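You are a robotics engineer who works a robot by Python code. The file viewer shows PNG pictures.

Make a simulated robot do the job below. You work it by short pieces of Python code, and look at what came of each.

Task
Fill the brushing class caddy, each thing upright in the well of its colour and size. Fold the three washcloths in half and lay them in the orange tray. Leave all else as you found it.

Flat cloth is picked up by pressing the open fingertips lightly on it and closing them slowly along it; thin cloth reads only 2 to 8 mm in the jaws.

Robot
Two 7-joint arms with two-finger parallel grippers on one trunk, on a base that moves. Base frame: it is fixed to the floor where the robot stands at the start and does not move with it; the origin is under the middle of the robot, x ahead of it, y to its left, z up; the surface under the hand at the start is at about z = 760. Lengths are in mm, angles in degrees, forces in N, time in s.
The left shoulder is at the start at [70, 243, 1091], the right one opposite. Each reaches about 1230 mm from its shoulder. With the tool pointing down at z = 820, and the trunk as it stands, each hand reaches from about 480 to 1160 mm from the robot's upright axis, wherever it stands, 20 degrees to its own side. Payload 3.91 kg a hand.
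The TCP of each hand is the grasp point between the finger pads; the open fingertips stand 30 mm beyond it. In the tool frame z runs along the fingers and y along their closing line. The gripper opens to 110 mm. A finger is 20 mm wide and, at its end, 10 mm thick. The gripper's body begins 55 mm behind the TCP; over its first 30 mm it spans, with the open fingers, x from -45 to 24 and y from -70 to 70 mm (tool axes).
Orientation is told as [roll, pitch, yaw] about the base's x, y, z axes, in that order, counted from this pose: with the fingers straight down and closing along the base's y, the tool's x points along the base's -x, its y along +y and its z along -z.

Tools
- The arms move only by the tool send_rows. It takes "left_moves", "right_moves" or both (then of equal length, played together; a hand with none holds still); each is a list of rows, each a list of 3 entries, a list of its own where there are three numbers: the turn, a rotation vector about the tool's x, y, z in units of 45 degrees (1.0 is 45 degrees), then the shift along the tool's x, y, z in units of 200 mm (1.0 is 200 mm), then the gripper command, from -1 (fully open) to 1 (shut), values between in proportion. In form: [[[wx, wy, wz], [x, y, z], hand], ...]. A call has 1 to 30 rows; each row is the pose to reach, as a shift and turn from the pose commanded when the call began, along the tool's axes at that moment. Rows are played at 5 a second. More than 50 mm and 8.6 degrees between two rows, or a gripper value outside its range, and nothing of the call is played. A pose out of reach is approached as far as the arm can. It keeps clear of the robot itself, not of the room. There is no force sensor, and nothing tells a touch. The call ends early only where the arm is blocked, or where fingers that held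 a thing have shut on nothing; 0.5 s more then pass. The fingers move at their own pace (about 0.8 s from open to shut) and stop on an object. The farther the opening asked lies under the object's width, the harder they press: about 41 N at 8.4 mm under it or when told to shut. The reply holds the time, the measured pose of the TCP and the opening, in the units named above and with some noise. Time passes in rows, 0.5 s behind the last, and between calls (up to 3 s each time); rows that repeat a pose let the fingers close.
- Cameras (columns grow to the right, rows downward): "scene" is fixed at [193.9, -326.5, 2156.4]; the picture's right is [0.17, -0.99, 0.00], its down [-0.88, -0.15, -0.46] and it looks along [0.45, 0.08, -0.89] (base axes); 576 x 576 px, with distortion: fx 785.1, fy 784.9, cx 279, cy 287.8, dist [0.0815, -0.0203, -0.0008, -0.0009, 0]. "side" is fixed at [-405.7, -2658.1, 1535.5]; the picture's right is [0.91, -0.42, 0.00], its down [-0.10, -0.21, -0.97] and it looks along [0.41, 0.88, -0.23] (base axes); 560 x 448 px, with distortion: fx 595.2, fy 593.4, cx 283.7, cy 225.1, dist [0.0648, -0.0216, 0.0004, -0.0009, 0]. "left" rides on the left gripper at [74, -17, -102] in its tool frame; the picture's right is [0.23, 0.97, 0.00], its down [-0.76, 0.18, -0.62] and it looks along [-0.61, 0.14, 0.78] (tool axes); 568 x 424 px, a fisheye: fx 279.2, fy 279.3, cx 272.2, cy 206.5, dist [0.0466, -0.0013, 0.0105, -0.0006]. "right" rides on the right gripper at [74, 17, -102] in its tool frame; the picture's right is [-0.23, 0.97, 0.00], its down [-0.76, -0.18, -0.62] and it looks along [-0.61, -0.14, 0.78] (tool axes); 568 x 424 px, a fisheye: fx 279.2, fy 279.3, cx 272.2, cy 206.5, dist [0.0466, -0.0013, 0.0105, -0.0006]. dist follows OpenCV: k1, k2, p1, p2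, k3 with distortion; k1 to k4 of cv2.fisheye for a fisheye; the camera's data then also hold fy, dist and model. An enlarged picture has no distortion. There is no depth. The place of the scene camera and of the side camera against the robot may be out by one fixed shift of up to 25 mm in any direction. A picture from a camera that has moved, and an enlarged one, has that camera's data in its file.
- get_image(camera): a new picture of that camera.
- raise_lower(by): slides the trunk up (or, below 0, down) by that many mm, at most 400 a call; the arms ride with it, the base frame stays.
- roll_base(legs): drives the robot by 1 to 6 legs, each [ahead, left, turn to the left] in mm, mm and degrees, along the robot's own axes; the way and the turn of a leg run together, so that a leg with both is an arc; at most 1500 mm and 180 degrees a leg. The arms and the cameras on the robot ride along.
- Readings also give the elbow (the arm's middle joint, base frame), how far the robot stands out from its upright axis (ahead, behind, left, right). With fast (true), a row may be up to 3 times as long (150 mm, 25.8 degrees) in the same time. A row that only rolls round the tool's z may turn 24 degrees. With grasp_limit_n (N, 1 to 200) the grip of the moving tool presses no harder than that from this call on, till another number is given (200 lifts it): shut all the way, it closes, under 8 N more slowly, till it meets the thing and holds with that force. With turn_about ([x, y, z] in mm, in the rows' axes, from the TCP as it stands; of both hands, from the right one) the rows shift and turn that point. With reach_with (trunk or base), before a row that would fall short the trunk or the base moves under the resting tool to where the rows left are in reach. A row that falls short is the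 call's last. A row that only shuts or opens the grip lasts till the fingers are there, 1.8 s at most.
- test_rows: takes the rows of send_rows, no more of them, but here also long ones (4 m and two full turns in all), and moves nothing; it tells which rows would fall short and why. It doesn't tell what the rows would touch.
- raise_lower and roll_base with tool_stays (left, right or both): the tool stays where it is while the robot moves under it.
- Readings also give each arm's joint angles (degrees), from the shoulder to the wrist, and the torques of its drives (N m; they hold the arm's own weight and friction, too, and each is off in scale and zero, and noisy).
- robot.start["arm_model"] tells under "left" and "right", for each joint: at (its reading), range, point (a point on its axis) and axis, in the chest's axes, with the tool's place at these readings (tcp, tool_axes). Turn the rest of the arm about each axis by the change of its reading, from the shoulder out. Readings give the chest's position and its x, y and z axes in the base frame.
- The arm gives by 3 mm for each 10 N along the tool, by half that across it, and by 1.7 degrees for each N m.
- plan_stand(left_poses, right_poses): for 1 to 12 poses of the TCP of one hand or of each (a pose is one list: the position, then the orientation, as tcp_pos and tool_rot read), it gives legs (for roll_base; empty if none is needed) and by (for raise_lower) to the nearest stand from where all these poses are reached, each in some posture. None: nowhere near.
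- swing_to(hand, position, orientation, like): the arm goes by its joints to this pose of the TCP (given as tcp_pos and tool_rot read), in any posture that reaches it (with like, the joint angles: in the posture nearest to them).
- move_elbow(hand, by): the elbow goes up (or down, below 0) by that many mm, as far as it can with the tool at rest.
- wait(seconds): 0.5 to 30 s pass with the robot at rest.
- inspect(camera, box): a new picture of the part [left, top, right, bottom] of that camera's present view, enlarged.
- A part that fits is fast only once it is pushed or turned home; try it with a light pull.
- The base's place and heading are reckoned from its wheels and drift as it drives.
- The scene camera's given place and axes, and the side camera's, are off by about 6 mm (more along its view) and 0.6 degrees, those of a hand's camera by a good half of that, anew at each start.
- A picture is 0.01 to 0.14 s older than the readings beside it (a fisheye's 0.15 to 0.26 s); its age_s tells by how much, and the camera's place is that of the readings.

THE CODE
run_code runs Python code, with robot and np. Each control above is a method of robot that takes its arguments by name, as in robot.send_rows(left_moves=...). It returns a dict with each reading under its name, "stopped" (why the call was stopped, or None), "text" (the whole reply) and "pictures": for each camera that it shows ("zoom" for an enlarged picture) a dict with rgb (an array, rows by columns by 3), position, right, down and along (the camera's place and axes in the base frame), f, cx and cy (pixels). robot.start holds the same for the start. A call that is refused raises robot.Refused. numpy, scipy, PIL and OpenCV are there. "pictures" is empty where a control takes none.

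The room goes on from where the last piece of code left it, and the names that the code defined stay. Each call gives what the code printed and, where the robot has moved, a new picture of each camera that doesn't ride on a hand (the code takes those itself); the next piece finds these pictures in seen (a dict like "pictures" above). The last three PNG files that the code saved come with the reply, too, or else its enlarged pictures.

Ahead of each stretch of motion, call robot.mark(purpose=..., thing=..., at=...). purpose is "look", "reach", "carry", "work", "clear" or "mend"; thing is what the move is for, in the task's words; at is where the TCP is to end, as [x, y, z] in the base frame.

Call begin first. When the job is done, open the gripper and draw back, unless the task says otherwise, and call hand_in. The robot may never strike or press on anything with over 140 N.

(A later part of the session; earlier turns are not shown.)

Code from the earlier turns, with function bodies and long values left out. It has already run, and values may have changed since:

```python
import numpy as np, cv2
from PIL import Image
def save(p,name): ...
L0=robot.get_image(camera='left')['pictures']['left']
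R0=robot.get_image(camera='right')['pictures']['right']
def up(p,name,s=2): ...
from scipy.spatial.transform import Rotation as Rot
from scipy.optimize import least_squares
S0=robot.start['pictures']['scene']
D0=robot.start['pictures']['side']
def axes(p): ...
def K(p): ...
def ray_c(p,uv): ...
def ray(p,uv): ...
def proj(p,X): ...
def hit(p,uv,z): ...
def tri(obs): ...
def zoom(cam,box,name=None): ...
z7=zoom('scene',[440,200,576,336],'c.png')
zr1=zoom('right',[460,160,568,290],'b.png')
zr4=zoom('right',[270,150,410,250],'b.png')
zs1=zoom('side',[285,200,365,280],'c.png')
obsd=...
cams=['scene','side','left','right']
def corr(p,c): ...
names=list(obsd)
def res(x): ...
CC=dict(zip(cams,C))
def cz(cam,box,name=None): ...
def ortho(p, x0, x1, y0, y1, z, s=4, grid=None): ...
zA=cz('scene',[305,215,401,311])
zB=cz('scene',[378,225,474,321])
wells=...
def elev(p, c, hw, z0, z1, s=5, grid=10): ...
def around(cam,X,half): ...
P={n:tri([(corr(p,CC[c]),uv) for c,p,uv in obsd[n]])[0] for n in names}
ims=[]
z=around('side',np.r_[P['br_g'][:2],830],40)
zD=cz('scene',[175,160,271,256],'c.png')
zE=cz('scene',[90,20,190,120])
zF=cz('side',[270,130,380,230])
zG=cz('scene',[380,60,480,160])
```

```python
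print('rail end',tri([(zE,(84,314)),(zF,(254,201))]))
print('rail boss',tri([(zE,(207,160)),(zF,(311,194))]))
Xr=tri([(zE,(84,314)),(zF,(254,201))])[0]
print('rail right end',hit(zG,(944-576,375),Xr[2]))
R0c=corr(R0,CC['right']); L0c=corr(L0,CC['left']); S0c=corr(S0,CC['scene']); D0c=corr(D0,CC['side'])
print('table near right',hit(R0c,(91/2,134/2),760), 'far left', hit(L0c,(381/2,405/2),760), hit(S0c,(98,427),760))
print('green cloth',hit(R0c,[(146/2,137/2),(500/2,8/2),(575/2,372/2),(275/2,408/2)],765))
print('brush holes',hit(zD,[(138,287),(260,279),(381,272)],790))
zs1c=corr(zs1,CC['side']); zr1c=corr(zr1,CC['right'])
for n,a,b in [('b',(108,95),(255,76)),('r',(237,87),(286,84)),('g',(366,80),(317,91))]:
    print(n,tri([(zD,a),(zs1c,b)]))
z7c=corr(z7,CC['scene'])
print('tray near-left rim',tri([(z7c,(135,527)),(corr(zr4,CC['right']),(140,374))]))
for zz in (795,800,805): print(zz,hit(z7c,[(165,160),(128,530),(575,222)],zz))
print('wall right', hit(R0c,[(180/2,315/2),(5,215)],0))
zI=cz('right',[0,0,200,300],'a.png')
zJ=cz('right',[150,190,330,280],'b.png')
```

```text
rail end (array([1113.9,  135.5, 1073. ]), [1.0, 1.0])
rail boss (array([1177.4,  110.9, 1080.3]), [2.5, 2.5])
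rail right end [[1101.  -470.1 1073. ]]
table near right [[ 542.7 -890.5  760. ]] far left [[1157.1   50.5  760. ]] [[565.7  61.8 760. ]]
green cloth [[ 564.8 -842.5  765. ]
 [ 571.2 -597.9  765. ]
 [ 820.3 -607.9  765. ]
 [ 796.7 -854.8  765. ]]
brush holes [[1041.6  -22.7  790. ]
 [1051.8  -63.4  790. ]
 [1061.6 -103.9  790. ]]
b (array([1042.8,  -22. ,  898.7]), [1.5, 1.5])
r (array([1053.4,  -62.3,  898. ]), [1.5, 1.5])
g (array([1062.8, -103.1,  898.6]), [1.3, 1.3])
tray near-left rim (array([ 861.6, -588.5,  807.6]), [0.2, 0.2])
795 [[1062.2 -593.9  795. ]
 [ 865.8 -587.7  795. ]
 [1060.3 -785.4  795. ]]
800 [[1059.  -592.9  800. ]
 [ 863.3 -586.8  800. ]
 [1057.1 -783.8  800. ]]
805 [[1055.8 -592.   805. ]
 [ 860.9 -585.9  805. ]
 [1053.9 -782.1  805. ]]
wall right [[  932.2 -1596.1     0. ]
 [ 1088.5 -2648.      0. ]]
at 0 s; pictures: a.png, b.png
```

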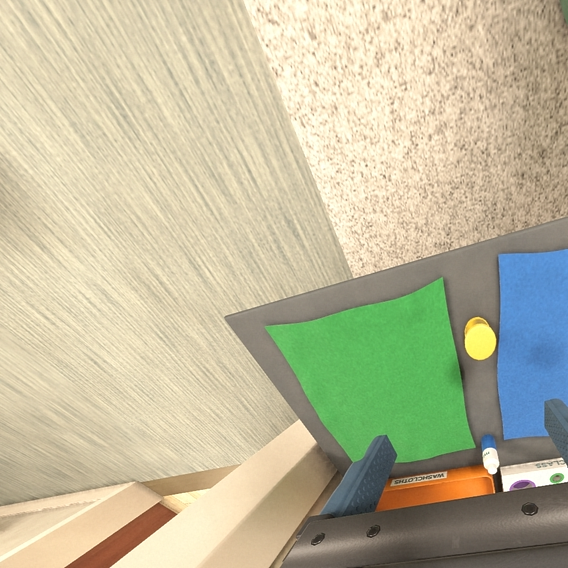

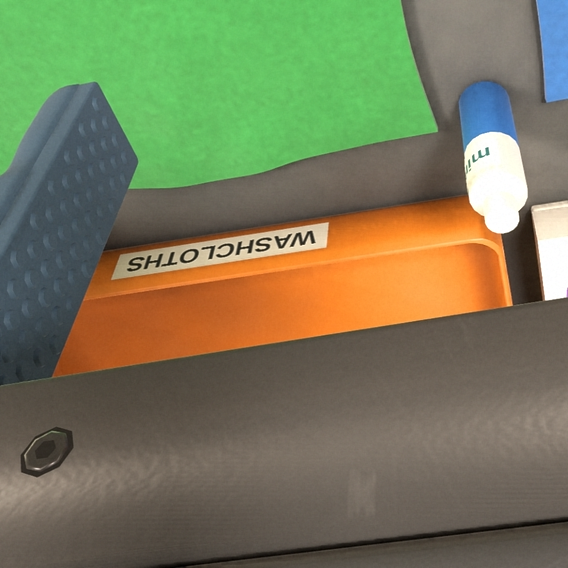

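```python
print('floor line',hit(zI,[(245,0),(352,277)],0))
print('jamb base',hit(zI,[(303,420),(240,465)],0))
for y in (-1100,-1150,-1200,-1250,-1300):
    d=ray(D0c,[(367,300),(378,100),(412,100),(8,300)]); t=(y-D0c['position'][1])/d[:,1]; print(y,(D0c['position']+d*t[:,None])[:,0])
Lp=[[1061,-196,820,0,-20,0],[1042,-22,845,0,-30,0],[1014,-465,830,0,0,-45],[928,-530,810,0,-20,0],[1030,-630,800,0,0,90],[700,-620,790,0,0,90],[705,0,790,0,0,90]]
Rp=[[635,-568,830,0,0,0],[1002,-532,830,0,0,0],[656,-267,830,0,0,0],[959,-325,830,0,0,0],[1030,-830,800,0,0,-90],[705,-215,790,0,0,-90],[690,-830,790,0,0,-90]]
r=robot.plan_stand(left_poses=Lp,right_poses=Rp); print(r['text'])
```

```text
floor line [[ -65.  -964.2    0. ]
 [ 450.1 -986.3    0. ]]
jamb base [[  938.  -1585.2     0. ]
 [ 1127.3 -2209.4     0. ]]
-1100 [ 633.1  645.8  772.1 -421.4]
-1150 [ 600.1  612.4  734.7 -420.8]
-1200 [ 567.1  579.   697.3 -420.1]
-1250 [ 534.1  545.6  659.8 -419.5]
-1300 [ 501.2  512.2  622.4 -418.8]
legs: [[225.0, -375.0, 0.0], [0.0, 0.0, -15.0]]
by: 0.0
at 0 s; pictures: scene, side
```

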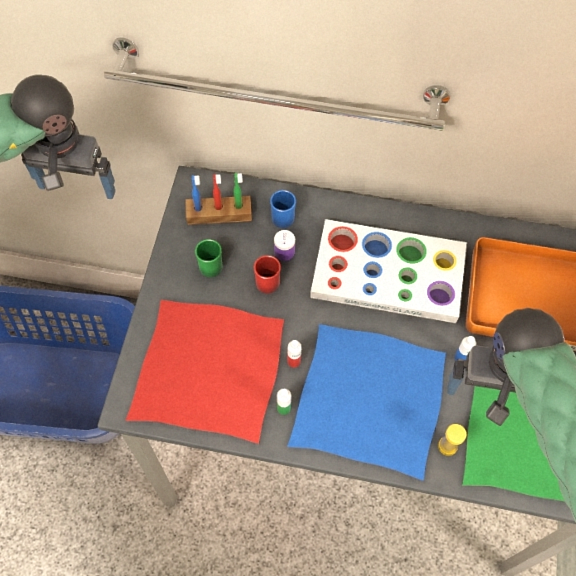

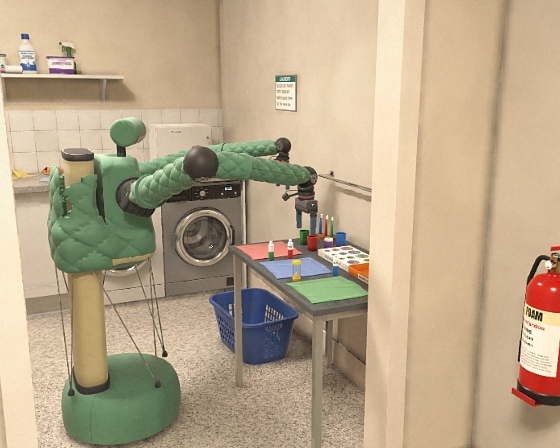

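```python
zK=cz('right',[0,140,140,330],'a.png')
zL=cz('side',[340,250,460,400],'b.png')
```

```text
at 0 s; pictures: a.png, b.png
```

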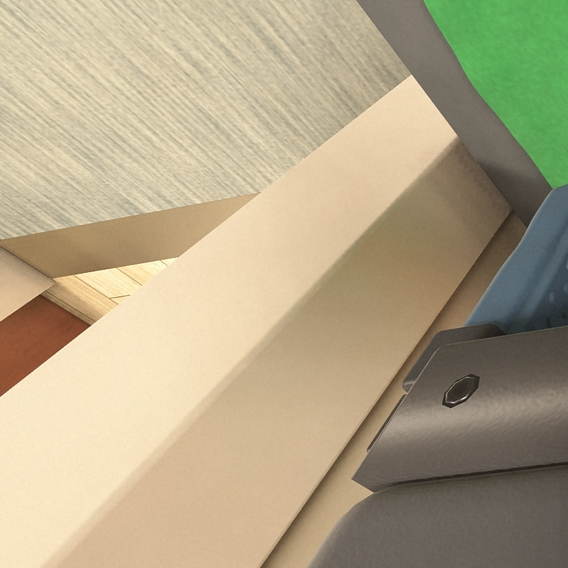

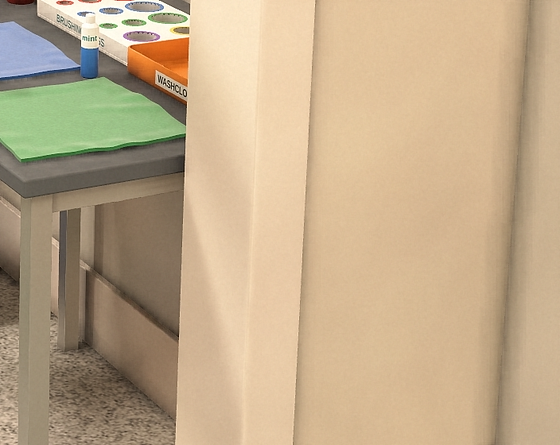

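```python
def x2(p1,uv1,p2,uv2):
    d1=ray(p1,uv1)[0][:2]; d2=ray(p2,uv2)[0][:2]
    t=np.linalg.solve(np.c_[d1,-d2],p2['position'][:2]-p1['position'][:2]); return p1['position'][:2]+t[0]*d1
print('outer edge',x2(zK,(200,241),zL,(254,200)),'inner edge',x2(zK,(250,358),zL,(183,200)))
AM=robot.start['arm_model']
def rotm(a,t):
    a=np.array(a,float); a/=np.linalg.norm(a); Kx=np.array([[0,-a[2],a[1]],[a[2],0,-a[0]],[-a[1],a[0],0]]); return np.eye(3)+np.sin(t)*Kx+(1-np.cos(t))*Kx@Kx
def fk(h,q):
    m=AM[h]; R=np.eye(3); t=np.zeros(3); pts=[]
    for i in range(7):
        p=np.array(m['point'][i]); pts.append(R@p+t)
        Ri=rotm(m['axis'][i],np.radians(q[i]-m['at'][i])); ti=p-Ri@p
        t=R@ti+t; R=R@Ri
    return R@np.array(m['tcp'])+t, R@np.array(m['tool_axes']).T, np.array(pts)
R00=np.diag([-1.,1,-1])
def RT(rpy): return Rot.from_euler('xyz',rpy,degrees=True).as_matrix()@R00
def RPY(R): return Rot.from_matrix(R@R00.T).as_euler('xyz',degrees=True)
print(RT([0,-20,0])[:,2])
def ik(h,pos,rpy,chest,q0,w=0.02):
    m=AM[h]; lo,hi=np.array(m['range']).T; Rt=RT(rpy); pt=np.array(pos)-chest
    def f(q):
        p,R,_=fk(h,q); return np.r_[p-pt,Rot.from_matrix(R@Rt.T).as_rotvec()*300,w*(q-q0)]
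    s=least_squares(f,np.clip(q0,lo+1,hi-1),bounds=(lo,hi)); p,R,pts=fk(h,s.x)
    return s.x,np.linalg.norm(s.fun[:6]),pts[3]+chest
for base in [(150,-350),(200,-400)]:
    chest=np.array([base[0]+10,base[1],1090.]); print(base)
    for h,PP in (('left',Lp),('right',Rp)):
        for p in PP:
            q,e,el=ik(h,p[:3],p[3:],chest,np.array(AM[h]['at'])); print(h,p,q.round(0),round(e,1),el.round(0))
```

```text
outer edge [  752.3 -1071.7] inner edge [ 756.  -918.6]
[ 0.3  0.  -0.9]
(150, -350)
left [1061, -196, 820, 0, -20, 0] [  86.   36.  -94.   90. -110.   72. -122.] 0.0 [ 677.  185. 1057.]
left [1042, -22, 845, 0, -30, 0] [  85.   53.  -93.   98. -117.   64. -128.] 0.0 [ 573.  306. 1062.]
left [1014, -465, 830, 0, 0, -45] [  87.   11.  -94.   74.  -91.   85. -162.] 0.0 [ 757.  -37. 1063.]
left [928, -530, 810, 0, -20, 0] [  85.   10.  -95.   92. -115.   82.  -96.] 0.0 [ 757.  -44. 1043.]
left [1030, -630, 800, 0, 0, 90] [ 84.  -8. -94.  51. -92.  84. -30.] 0.0 [ 747. -220. 1041.]
left [700, -620, 790, 0, 0, 90] [  75.    2.  -89.  102. -104.   94.    9.] 0.0 [ 745. -122.  957.]
left [705, 0, 790, 0, 0, 90] [  82.   73.  -96.  130. -100.   81.  -32.] 0.0 [ 415.  400. 1061.]
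right [635, -568, 830, 0, 0, 0] [-51. 135.  33. 141.  88. -53.  82.] 0.0 [ 546. -956. 1323.]
right [1002, -532, 830, 0, 0, 0] [-66. 147.  47.  95. 111. -58.  48.] 30.8 [ 657. -861. 1264.]
right [656, -267, 830, 0, 0, 0] [-66. 147.  60. 134.  94. -54.  95.] 123.1 [ 656. -857. 1272.]
right [959, -325, 830, 0, 0, 0] [-66. 147.  55. 108. 104. -53.  66.] 140.9 [ 657. -858. 1269.]
right [1030, -830, 800, 0, 0, -90] [-61. 146.  18.  79. 136. -50. 101.] 0.0 [ 632. -880. 1290.]
right [705, -215, 790, 0, 0, -90] [-66. 147.  57. 128.  99. -48. 172.] 184.6 [ 656. -857. 1270.]
right [690, -830, 790, 0, 0, -90] [-34. 107.  11. 126.  88. -63. 133.] 0.0 [  340. -1105.  1209.]
(200, -400)
left [1061, -196, 820, 0, -20, 0] [  85.   44.  -94.   99. -111.   73. -121.] 0.0 [ 685.  192. 1056.]
left [1042, -22, 845, 0, -30, 0] [  85.   61.  -93.  105. -117.   63. -129.] 0.0 [ 566.  299. 1065.]
left [1014, -465, 830, 0, 0, -45] [  87.   19.  -94.   86.  -92.   85. -157.] 0.0 [ 794.  -18. 1064.]
left [928, -530, 810, 0, -20, 0] [  84.   17.  -95.  103. -117.   84.  -92.] 0.0 [ 796.  -36. 1034.]
left [1030, -630, 800, 0, 0, 90] [ 84.   1. -93.  68. -94.  85. -22.] 0.0 [ 808. -183. 1035.]
left [700, -620, 790, 0, 0, 90] [  72.    7.  -88.  112. -106.   97.   14.] 0.0 [ 787. -129.  931.]
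left [705, 0, 790, 0, 0, 90] [  84.   81.  -99.  134. -101.   80.  -36.] 0.0 [ 386.  375. 1072.]
right [635, -568, 830, 0, 0, 0] [-56. 140.  40. 144.  87. -54.  93.] 12.8 [ 639. -969. 1313.]
right [1002, -532, 830, 0, 0, 0] [-66. 147.  49. 101. 107. -58.  57.] 33.5 [ 707. -910. 1265.]
right [656, -267, 830, 0, 0, 0] [-66. 147.  63. 138.  93. -52. 100.] 165.3 [ 706. -906. 1273.]
right [959, -325, 830, 0, 0, 0] [-66. 147.  57. 113. 102. -52.  72.] 159.2 [ 706. -907. 1270.]
right [1030, -830, 800, 0, 0, -90] [-56. 147.  16.  90. 132. -45. 109.] 0.0 [ 669. -925. 1323.]
right [705, -215, 790, 0, 0, -90] [-66. 147.  59. 131. 101. -46. 172.] 226.0 [ 706. -907. 1271.]
right [690, -830, 790, 0, 0, -90] [-35. 104.  13. 134.  83. -66. 141.] 0.0 [  377. -1163.  1185.]
at 0 s; pictures: none, as the robot has not moved
```

```python
chest0=np.array([10,-3,1090.])
q0=np.array([90,60,-90,100,100,-85,30.])
Rp=[[635,-568,900,0,0,0],[635,-568,828,0,0,0],[1002,-532,834,0,0,0],[1002,-532,880,0,0,0],[923,-73,822,0,0,30],[1014,-465,828,0,0,35],[1061,-196,822,0,-20,20],[1016,-396,828,0,-20,35],[1018,-327,828,0,0,35],[983,-213,820,0,0,0],[928,-530,826,0,0,0],[656,-267,825,0,0,0],[959,-325,831,0,0,0],[1038,-23,840,0,-35,14],[908,-393,846,0,-35,0]]
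for p in Rp:
    q,e,el=ik('right',p[:3],p[3:],chest0,q0); print(p,q.round(0),round(e,1),el.round(0))
qs=np.array(AM['right']['at'])
for q0 in ([90,60,-90,100,100,-85,30.],[110,65,-110,100,100,-85,30.],[70,65,-70,100,100,-85,30.]):
    q,e,el=ik('right',[635,-568,920],[0,0,0],chest0,np.array(q0)); print(q.round(0),e,el)
    for s in np.linspace(0,1,7):
        p,R,pts=fk('right',qs+(q-qs)*s); print('   ',p+chest0,RPY(R),pts[3]+chest0)
```

```text
[635, -568, 900, 0, 0, 0] [ 90.  82. -91. 111.  90. -90.  29.] 0.0 [ 179. -774. 1094.]
[635, -568, 828, 0, 0, 0] [ 86.  82. -95. 110.  87. -83.  29.] 0.0 [ 183. -773. 1084.]
[1002, -532, 834, 0, 0, 0] [ 87.  40. -95.  49.  93. -84.   8.] 0.0 [ 505. -565. 1073.]
[1002, -532, 880, 0, 0, 0] [ 90.  41. -95.  49.  93. -87.   8.] 0.0 [ 503. -568. 1094.]
[923, -73, 822, 0, 0, 30] [ 88.  24. -96.  74.  90. -83.  20.] 0.0 [ 578. -431. 1071.]
[1014, -465, 828, 0, 0, 35] [ 87.  37. -95.  50.  93. -84. -22.] 0.0 [ 522. -541. 1070.]
[1061, -196, 822, 0, -20, 20] [ 86.  28. -94.  61.  85. -64.  15.] 0.0 [ 565. -460. 1057.]
[1016, -396, 828, 0, -20, 35] [ 84.  43. -89.  65.  92. -66. -14.] 0.0 [ 488. -585. 1050.]
[1018, -327, 828, 0, 0, 35] [ 87.  32. -95.  56.  92. -84. -11.] 0.0 [ 549. -495. 1071.]
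[983, -213, 820, 0, 0, 0] [ 87.  29. -96.  65.  91. -83.  36.] 0.0 [ 560. -474. 1070.]
[928, -530, 826, 0, 0, 0] [ 87.  50. -95.  67.  91. -83.  17.] 0.0 [ 442. -636. 1075.]
[656, -267, 825, 0, 0, 0] [ 86.  58. -95. 119.  85. -84.  61.] 0.0 [ 384. -684. 1071.]
[959, -325, 831, 0, 0, 0] [ 88.  39. -95.  70.  91. -84.  31.] 0.0 [ 516. -551. 1076.]
[1038, -23, 840, 0, -35, 14] [ 85.  21. -94.  71.  64. -57.  44.] 0.0 [ 585. -406. 1052.]
[908, -393, 846, 0, -35, 0] [ 82.  57. -90.  96.  61. -58.  48.] 0.0 [ 391. -678. 1054.]
[ 91.  82. -90. 111.  91. -91.  29.] 0.001779401817384952 [ 178.8 -773.6 1096.9]
    [ 655.8 -593.2 1017.7] [-0.3 -1.   0. ] [ 180.  -733.2 1294.5]
    [ 603.5 -662.4 1010.1] [ 0.2 -1.7 -7.1] [ 110.2 -755.5 1262.7]
    [ 568.7 -692.7  978.9] [  2.5  -1.2 -11.2] [  69.5 -771.5 1210.4]
    [ 560.5 -687.3  940.9] [  4.9  -0.3 -11.8] [  62.3 -781.  1153.7]
    [ 575.9 -655.7  912.7] [ 6.1  0.4 -9.3] [  85.4 -784.2 1108.4]
    [ 604.7 -611.   904.9] [ 4.7  0.5 -4.9] [ 129.  -781.4 1087.2]
    [ 635. -568.  920.] [ 0.  0. -0.] [ 178.8 -773.6 1096.9]
[ 111.   82. -111.  111.   93.  -89.   28.] 0.001700471225189367 [ 178.4 -772.9 1120.8]
    [ 655.8 -593.2 1017.7] [-0.3 -1.   0. ] [ 180.  -733.2 1294.5]
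    [ 596.4 -671.2 1008.2] [ 0.7 -1.8 -8.2] [ 100.6 -756.4 1261.8]
    [ 559.1 -701.1  969.6] [  4.   -1.3 -12.7] [  57.1 -772.8 1203.8]
    [ 554.9 -688.3  925.3] [  7.3  -0.1 -12.9] [  54.4 -782.  1143.1]
    [ 576.7 -648.   897.3] [ 8.5  0.6 -9.5] [  85.5 -784.3 1101.2]
    [ 608.3 -601.   895.7] [ 6.2  0.5 -4.5] [ 133.9 -780.8 1092.4]
    [ 635. -568.  920.] [ 0.  0. -0.] [ 178.4 -772.9 1120.8]
[ 72.  82. -69. 111.  89. -94.  29.] 0.0015109397945627647 [ 179.8 -773.  1073.3]
    [ 655.8 -593.2 1017.7] [-0.3 -1.   0. ] [ 180.  -733.2 1294.5]
    [ 610.4 -653.2 1010.3] [-0.1 -1.4 -5.9] [ 119.7 -755.  1261.6]
    [ 579.2 -681.8  984.5] [ 1.4 -1.1 -9.5] [  83.2 -770.8 1212.7]
    [ 569.1 -680.9  951.9] [  3.2  -0.3 -10.3] [  74.1 -780.5 1158.8]
    [ 579.5 -656.1  925. ] [ 4.1  0.4 -8.5] [  91.3 -783.9 1111.4]
    [ 604.3 -615.3  913. ] [ 3.3  0.5 -4.8] [ 129.5 -781.2 1080.5]
    [ 635. -568.  920.] [ 0.  0. -0.] [ 179.8 -773.  1073.3]
at 0 s; pictures: none, as the robot has not moved
```

```python
from scipy.spatial.transform import Slerp
CMD={h:dict(p=np.array(robot.start[h+'_tcp_pos']),R=RT(robot.start[h+'_tool_rot']),w=110.) for h in('left','right')}
LAST={}
def gcmd(w): return float(np.clip(1-2*w/110.,-1,1))
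def show(r,hs=('right',)):
    LAST.update(r)
    for h in hs: print(h,'t',r['t'],'pos',r[h+'_tcp_pos'],'rot',r[h+'_tool_rot'],'w',r[h+'_gripper_width'],'q',np.round(r[h+'_joint angles']),'elbow',r[h+'_elbow'],'tq',r[h+'_joint torques'])
    if r['stopped']: print('STOPPED',r['stopped'])
def dense(h,keys):
    # keys: dict(p=,rpy=,w=,r=blend radius,v=speed on the segment that leads to it)
    c=CMD[h]; Ps=[c['p']]; Rs=[c['R']]; Ws=[c['w']]; rs=[0]; vs=[None]
    for k in keys:
        Ps.append(np.array(k.get('p',Ps[-1]),float)); Rs.append(k['R'] if 'R' in k else RT(k['rpy']) if 'rpy' in k else Rs[-1]); Ws.append(k.get('w',Ws[-1])); rs.append(k.get('r',0)); vs.append(k.get('v',220))
    Ps=np.array(Ps); n=len(Ps); Ls=np.maximum(np.linalg.norm(np.diff(Ps,axis=0),axis=1),1e-6)
    u=np.linspace(0,n-1,(n-1)*200+1); lin=lambda x:np.array([np.interp(x,np.arange(n),Ps[:,j]) for j in range(3)]).T
    X=lin(u)
    for i in range(1,n-1):
        if rs[i]>0:
            a=min(rs[i]/Ls[i-1],0.5 if (i>1 and rs[i-1]>0) else 0.95); b=min(rs[i]/Ls[i],0.5 if (i<n-2 and rs[i+1]>0) else 0.95)
            m=(u>=i-a)&(u<=i+b); t=np.where(u[m]<i,(u[m]-(i-a))/a*.5,.5+(u[m]-i)/b*.5)[:,None]
            A=lin(np.array([i-a]))[0]; B=lin(np.array([i+b]))[0]; X[m]=(1-t)**2*A+2*t*(1-t)*Ps[i]+t*t*B
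    Rr=Slerp(np.arange(n),Rot.from_matrix(np.array(Rs)))(u); W=np.interp(u,np.arange(n),Ws); V=np.array([vs[min(int(x)+1,n-1)] for x in u],float)
    return X,Rr,W,V
def timing(ds,acc=500,om=38):
    X,Rr,W,V=ds[0]
    d=np.zeros(len(X)-1)
    for X,Rr,W,V in ds:
        d=np.maximum(d,np.maximum(np.linalg.norm(np.diff(X,axis=0),axis=1),np.degrees((Rr[1:]*Rr[:-1].inv()).magnitude())*220/om))
        d=np.maximum(d,np.abs(np.diff(W))*0.5)
    d=np.maximum(d,1e-6); v=np.min([x[3] for x in ds],axis=0); v[0]=v[-1]=8
    for i in range(1,len(v)): v[i]=min(v[i],np.sqrt(v[i-1]**2+2*acc*d[i-1]))
    for i in range(len(v)-2,-1,-1): v[i]=min(v[i],np.sqrt(v[i+1]**2+2*acc*d[i]))
    T=np.r_[0,np.cumsum(2*d/(v[1:]+v[:-1]))]; N=max(1,int(np.ceil(T[-1]/0.2)))
    return np.interp(np.linspace(0,T[-1],N+1)[1:],T,np.arange(len(T)))
def poses(d,idx):
    X,Rr,W,V=d; i=np.arange(len(X)); Rm=Slerp(i,Rr)(idx).as_matrix()
    return [(np.array([np.interp(k,i,X[:,j]) for j in range(3)]),Rm[n],float(np.interp(k,i,W))) for n,k in enumerate(idx)]
def rows_of(h,ps):
    c=CMD[h]; return [[list(Rot.from_matrix(c['R'].T@R).as_rotvec()/(np.pi/4)),list(c['R'].T@(p-c['p'])/200),gcmd(w)] for p,R,w in ps]
def play(pp,test=False,**kw):
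    hs=list(pp); n=len(pp[hs[0]])
    if test:
        st=max(1,int(np.ceil(n/29)))
        r=robot.test_rows(**{h+'_moves':rows_of(h,pp[h][::-1][::st][::-1]) for h in hs}); print(n,'rows;',r['text'][:600]); return r
    for s in range(0,n,30):
        r=robot.send_rows(**{h+'_moves':rows_of(h,pp[h][s:s+30]) for h in hs},**kw)
        for h in hs:
            p,R,w=pp[h][s:s+30][-1]; CMD[h]=dict(p=p,R=R,w=w)
        if r['stopped']:
            print(r['text']); show(r,hs); raise RuntimeError('stopped')
    print(n,'rows'); show(r,hs); return r
def plan(hold=0,acc=500,**hk):
    ds={h:dense(h,k) for h,k in hk.items()}; idx=timing(list(ds.values()),acc)
    return {h:(lambda ps:ps+[ps[-1]]*hold)(poses(d,idx)) for h,d in ds.items()}
def go(keys,h='right',test=False,hold=0,**kw): return play(plan(hold=hold,**{h:keys}),test=test,**kw)
def grip(w,h='right',**kw):
    c=CMD[h]; return play({h:[(c['p'],c['R'],w)]},**kw)
robot.mark(purpose='reach',thing='sand timer',at=[635,-568,828])
r=robot.swing_to(hand='right',position=[635,-568,920],orientation=[0,0,0],like=[80,80,-80,111,90,-92,29])
CMD['right'].update(p=np.array([635,-568,920.]),R=RT([0,0,0])); show(r); print(r['text'])
R1=robot.get_image(camera='right')['pictures']['right']; up(R1,'a.png')
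```

```text
right t 8.1 pos [634.4, -567.4, 920.0] rot [0.4, -0.1, -0.2] w 109.8 q [ 83.  83. -80. 112.  90. -93.  29.] elbow [171.0, -775.0, 1086.0] tq [33.2, 7.28, 12.58, 3.29, 0.11, -0.27, -0.41]
t: 8.1
left_tcp_pos: [904.6, 141.3, 1049.9]
left_tool_rot: [0.1, 0.1, 0.0]
left_gripper_width: 109.8
left_joint angles: [99.4, 31.5, -87.7, 80.1, -83.6, 98.1, -130.8]
left_joint torques: [57.11, 1.9, 18.87, 1.75, -0.08, 0.42, 0.26]
left_elbow: [544.0, 494.0, 1171.0]
right_tcp_pos: [634.4, -567.4, 920.0]
right_tool_rot: [0.4, -0.1, -0.2]
right_gripper_width: 109.8
right_joint angles: [83.3, 83.2, -79.8, 112.3, 90.5, -93.0, 29.3]
right_joint torques: [33.2, 7.28, 12.58, 3.29, 0.11, -0.27, -0.41]
right_elbow: [171.0, -775.0, 1086.0]
trunk travel left (down, up): [-536.0, 404.0]
robot x, y, heading: [1.5, -2.6, 0.1]
stands out: [960.0, 270.0, 580.0, 860.0]
chest position: [9.8, -3.1, 1090.2]
chest axes: [[1.0, 0.0002, -0.009], [-0.0001, 1.0, 0.0028], [0.009, -0.0028, 1.0]]
at 8 s; pictures: scene, side, a.png
```

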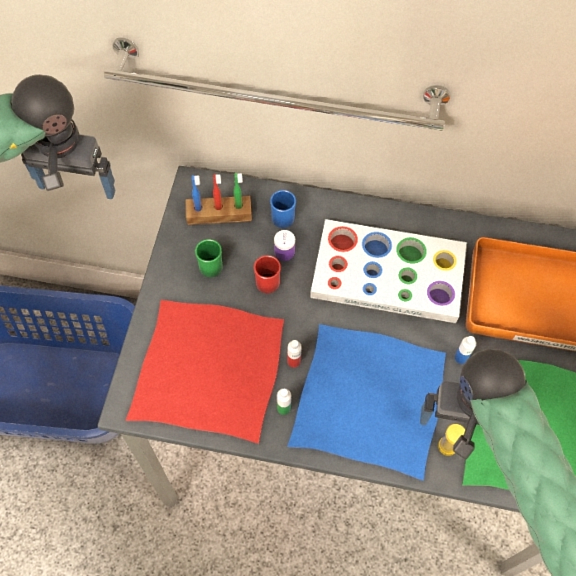

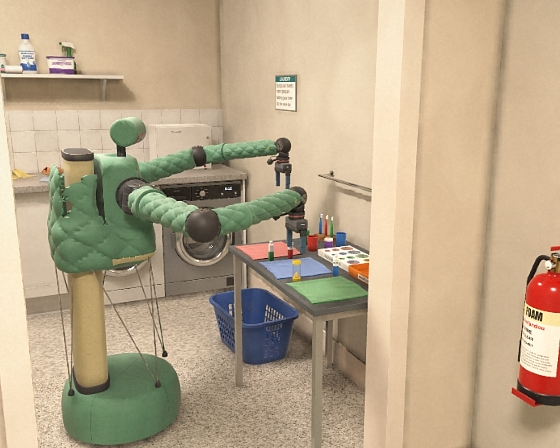

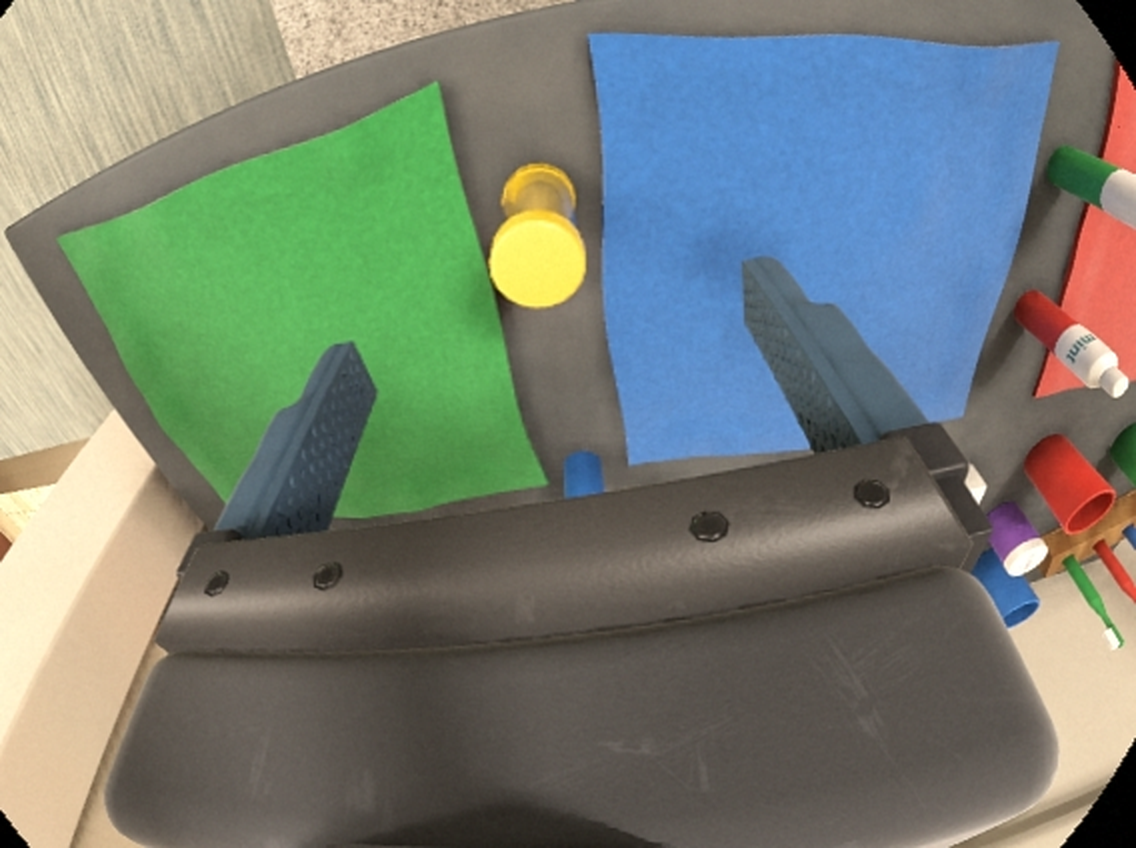

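```python
HC={h:np.r_[R00.T@CC[h][:3],R00.T@CC[h][3:]] for h in('left','right')}
Ac={'right':np.array([[-0.226,0.9742,-0.002],[-0.7615,-0.178,-0.6233],[-0.6075,-0.1393,0.782]]),'left':(axes(L0)@RT(robot.start['left_tool_rot']))}
def hcorr(h,p):
    Rt=axes(p).T@Ac[h]
    return corr(p,np.r_[Rt@HC[h][:3],Rt@HC[h][3:]])
def hz(h,box,name=None): return hcorr(h,zoom(h,box,name))
def himg(h): return hcorr(h,robot.get_image(camera=h)['pictures'][h])
def draw(p,curves,s=1,col=(255,0,255)):
    im=p['rgb'].copy()
    if s!=1: im=cv2.resize(im,None,fx=s,fy=s,interpolation=cv2.INTER_CUBIC)
    for X in curves:
        uv=(proj(p,X)+0.5)*s-0.5
        cv2.polylines(im,[np.round(uv*16).astype(np.int32)],False,col,1,cv2.LINE_AA,4)
    return im
def circ(c,z,r,a0=0,a1=360,n=90):
    a=np.radians(np.linspace(a0,a1,n)); return np.c_[c[0]+r*np.cos(a),c[1]+r*np.sin(a),np.full(n,z)]
def tips(h):
    p=np.array(LAST[h+'_tcp_pos']); R=RT(LAST[h+'_tool_rot']); w=LAST[h+'_gripper_width']; out=[]
    for s in(1,-1):
        out.append(p+np.array([[10,s*w/2,0],[10,s*w/2,30],[10,s*(w/2+10),30],[-10,s*(w/2+10),30],[-10,s*w/2,30],[-10,s*w/2,0],[-10,s*w/2,30],[10,s*w/2,30]])@R.T)
    return out
za=hz('right',[345,110,425,190]); zb=hz('right',[130,150,210,230]); zc=hz('right',[220,70,320,170])
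tm=[circ(P['timer'],842,16.75),circ(P['timer'],760,16.75)]
Image.fromarray(np.hstack([draw(za,tips('right')),draw(zb,tips('right')),draw(zc,tm)])).save('a.png')
zs=around('side',np.array([634,-568,880.]),30); zt=around('scene',np.array([634,-540,880.]),40)
Image.fromarray(draw(zs,tips('right')+tm,2)).save('b.png'); Image.fromarray(draw(zt,tips('right')+tm,2)).save('c.png')
```

```text
at 8 s; pictures: a.png, b.png, c.png
```

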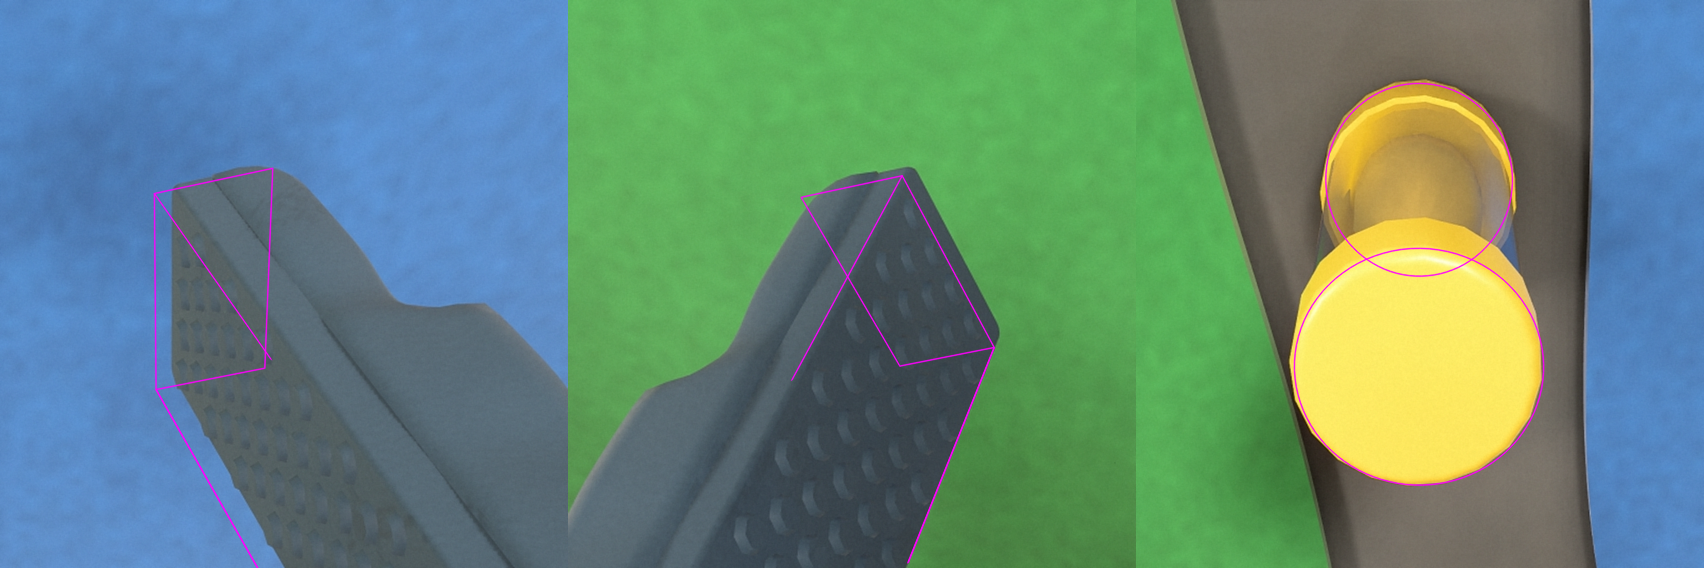

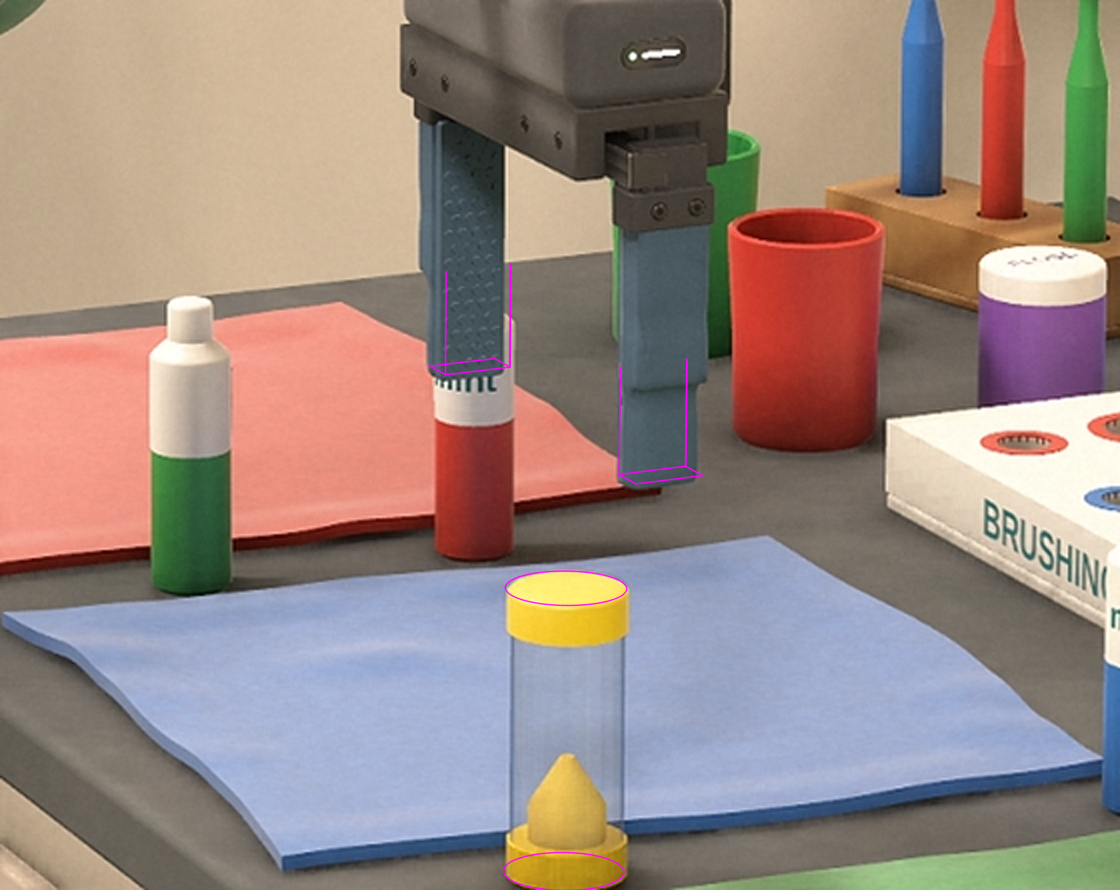

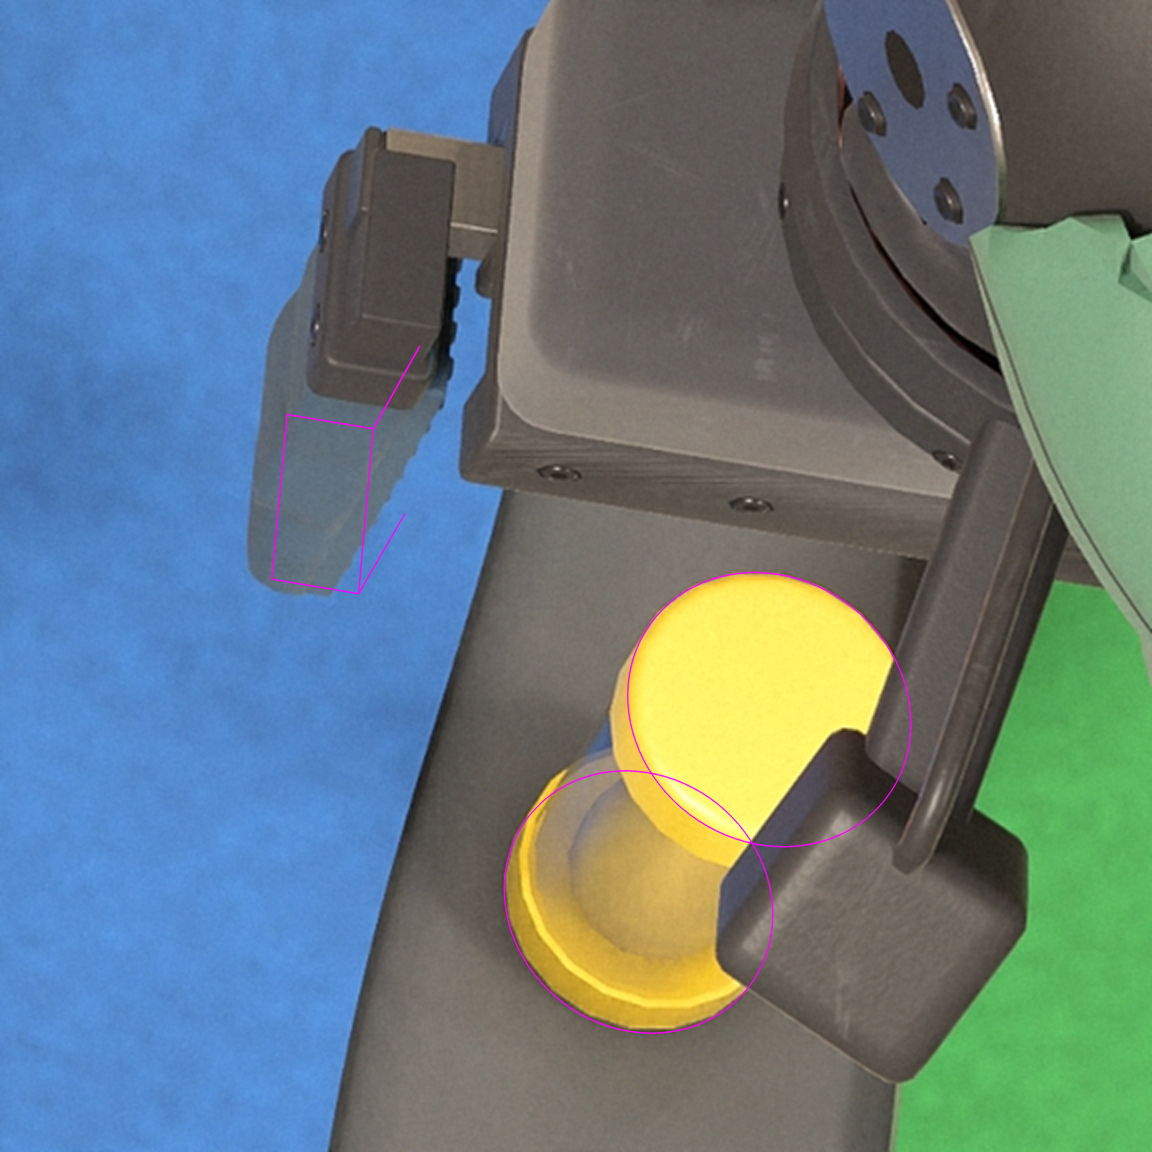

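```python
SH=np.array([0.3,-1.4,1.8])
for c in cams: CC[c]=CC[c]+np.r_[SH,0,0,0]
HC={h:np.r_[R00.T@CC[h][:3],R00.T@CC[h][3:]] for h in('left','right')}
P={n:v+SH for n,v in P.items()}; wells={n:np.array(v)+SH[:2] for n,v in wells.items()}
P['br_b']=np.array([1041.9,-22.5,898.6])+SH; P['br_r']=np.array([1052.1,-63.1,898.6])+SH; P['br_g']=np.array([1061.9,-103.7,898.6])+SH
ZT=761.8; ZC=791.8
def reach_grip(keys,h='right',F=12,hold=1,w=0.):
    pp=plan(hold=hold,**{h:keys}); p,R,_=pp[h][-1]; pp[h].append((p,R,w)); return play(pp,grasp_limit_n=F)
t=P['timer']
r=reach_grip([dict(p=[t[0],t[1],875],w=52,r=20),dict(p=[t[0],t[1],830],w=48,v=120)])
z=hz('right',[170,40,370,240]); 
tm=[circ(t,ZT,16.75),circ(t,ZT+12,16.75)]
Image.fromarray(draw(z,tm+tips('right'),2)).save('a.png')
```

```text
7 rows
right t 13.9 pos [635.0, -569.4, 830.1] rot [0.0, 0.1, 0.1] w 32.7 q [ 76.  83. -82. 112.  86. -85.  29.] elbow [173.0, -774.0, 1071.0] tq [33.48, 11.97, 12.22, 4.49, -0.08, -0.31, -0.29]
at 14 s; pictures: scene, side, a.png
```

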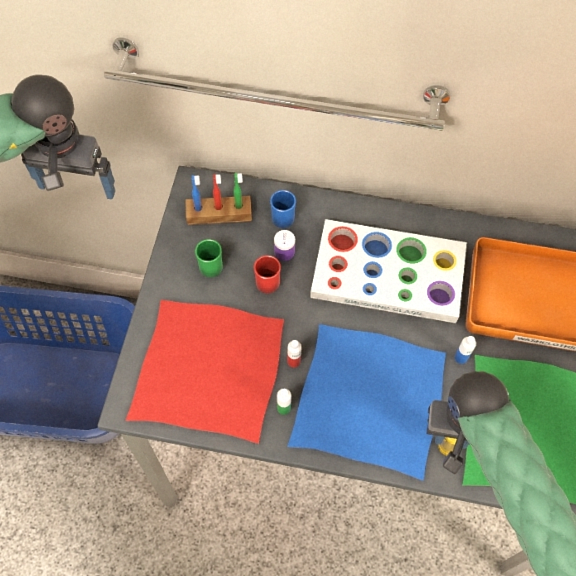

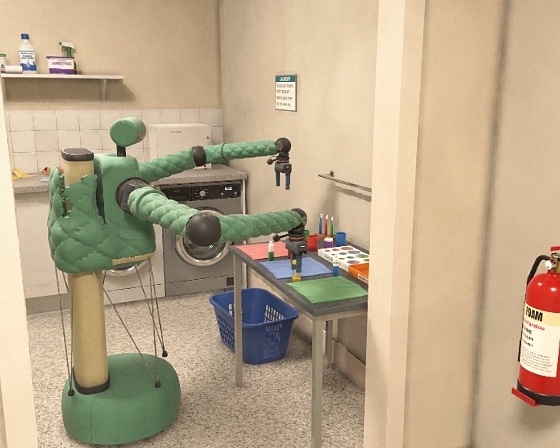

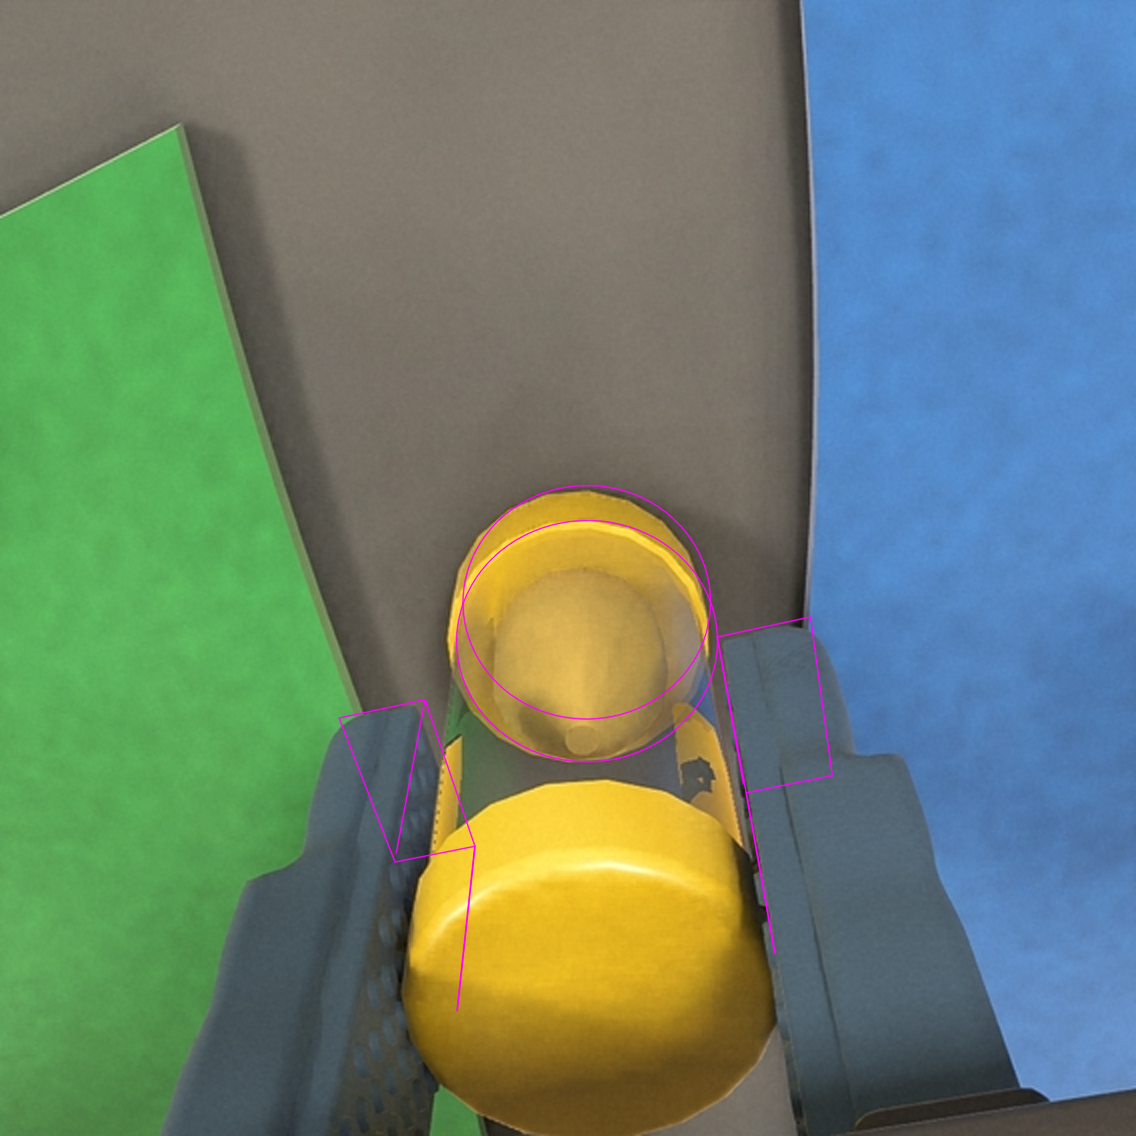

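```python
w=wells['timer']
robot.mark(purpose='carry',thing='sand timer',at=[w[0],w[1],836])
r=go([dict(p=[t[0]+3,t[1]+2,895],r=45),dict(p=[820,-520,905],r=80),dict(p=[w[0]-0.5,w[1]+0.8,895],r=25),dict(p=[w[0]-0.5,w[1]+0.8,865],v=100)])
RO={'cup':30.1,'tube':18.75,'br':13.85,'timer':23.2,'floss':27.1}
def ro(n): return RO[n.split('_')[0]]
z=hz('right',[170,40,370,240]); 
cv_=[circ(wells[n],ZC,ro(n)) for n in wells]+[circ(w,ZC,18)]+[circ(w,ZC+5,16.75)]
Image.fromarray(draw(z,cv_,2)).save('a.png')
zs=around('side',np.r_[w,815],25); Image.fromarray(draw(zs,cv_,2)).save('b.png')
```

```text
13 rows
right t 17.0 pos [1002.2, -532.4, 864.6] rot [0.1, 0.2, 0.1] w 32.7 q [ 85.  43. -83.  53.  84. -91.  10.] elbow [492.0, -581.0, 1062.0] tq [74.62, 5.09, 9.16, 5.33, 0.02, -0.19, -0.3]
at 17 s; pictures: scene, side, a.png, b.png
```

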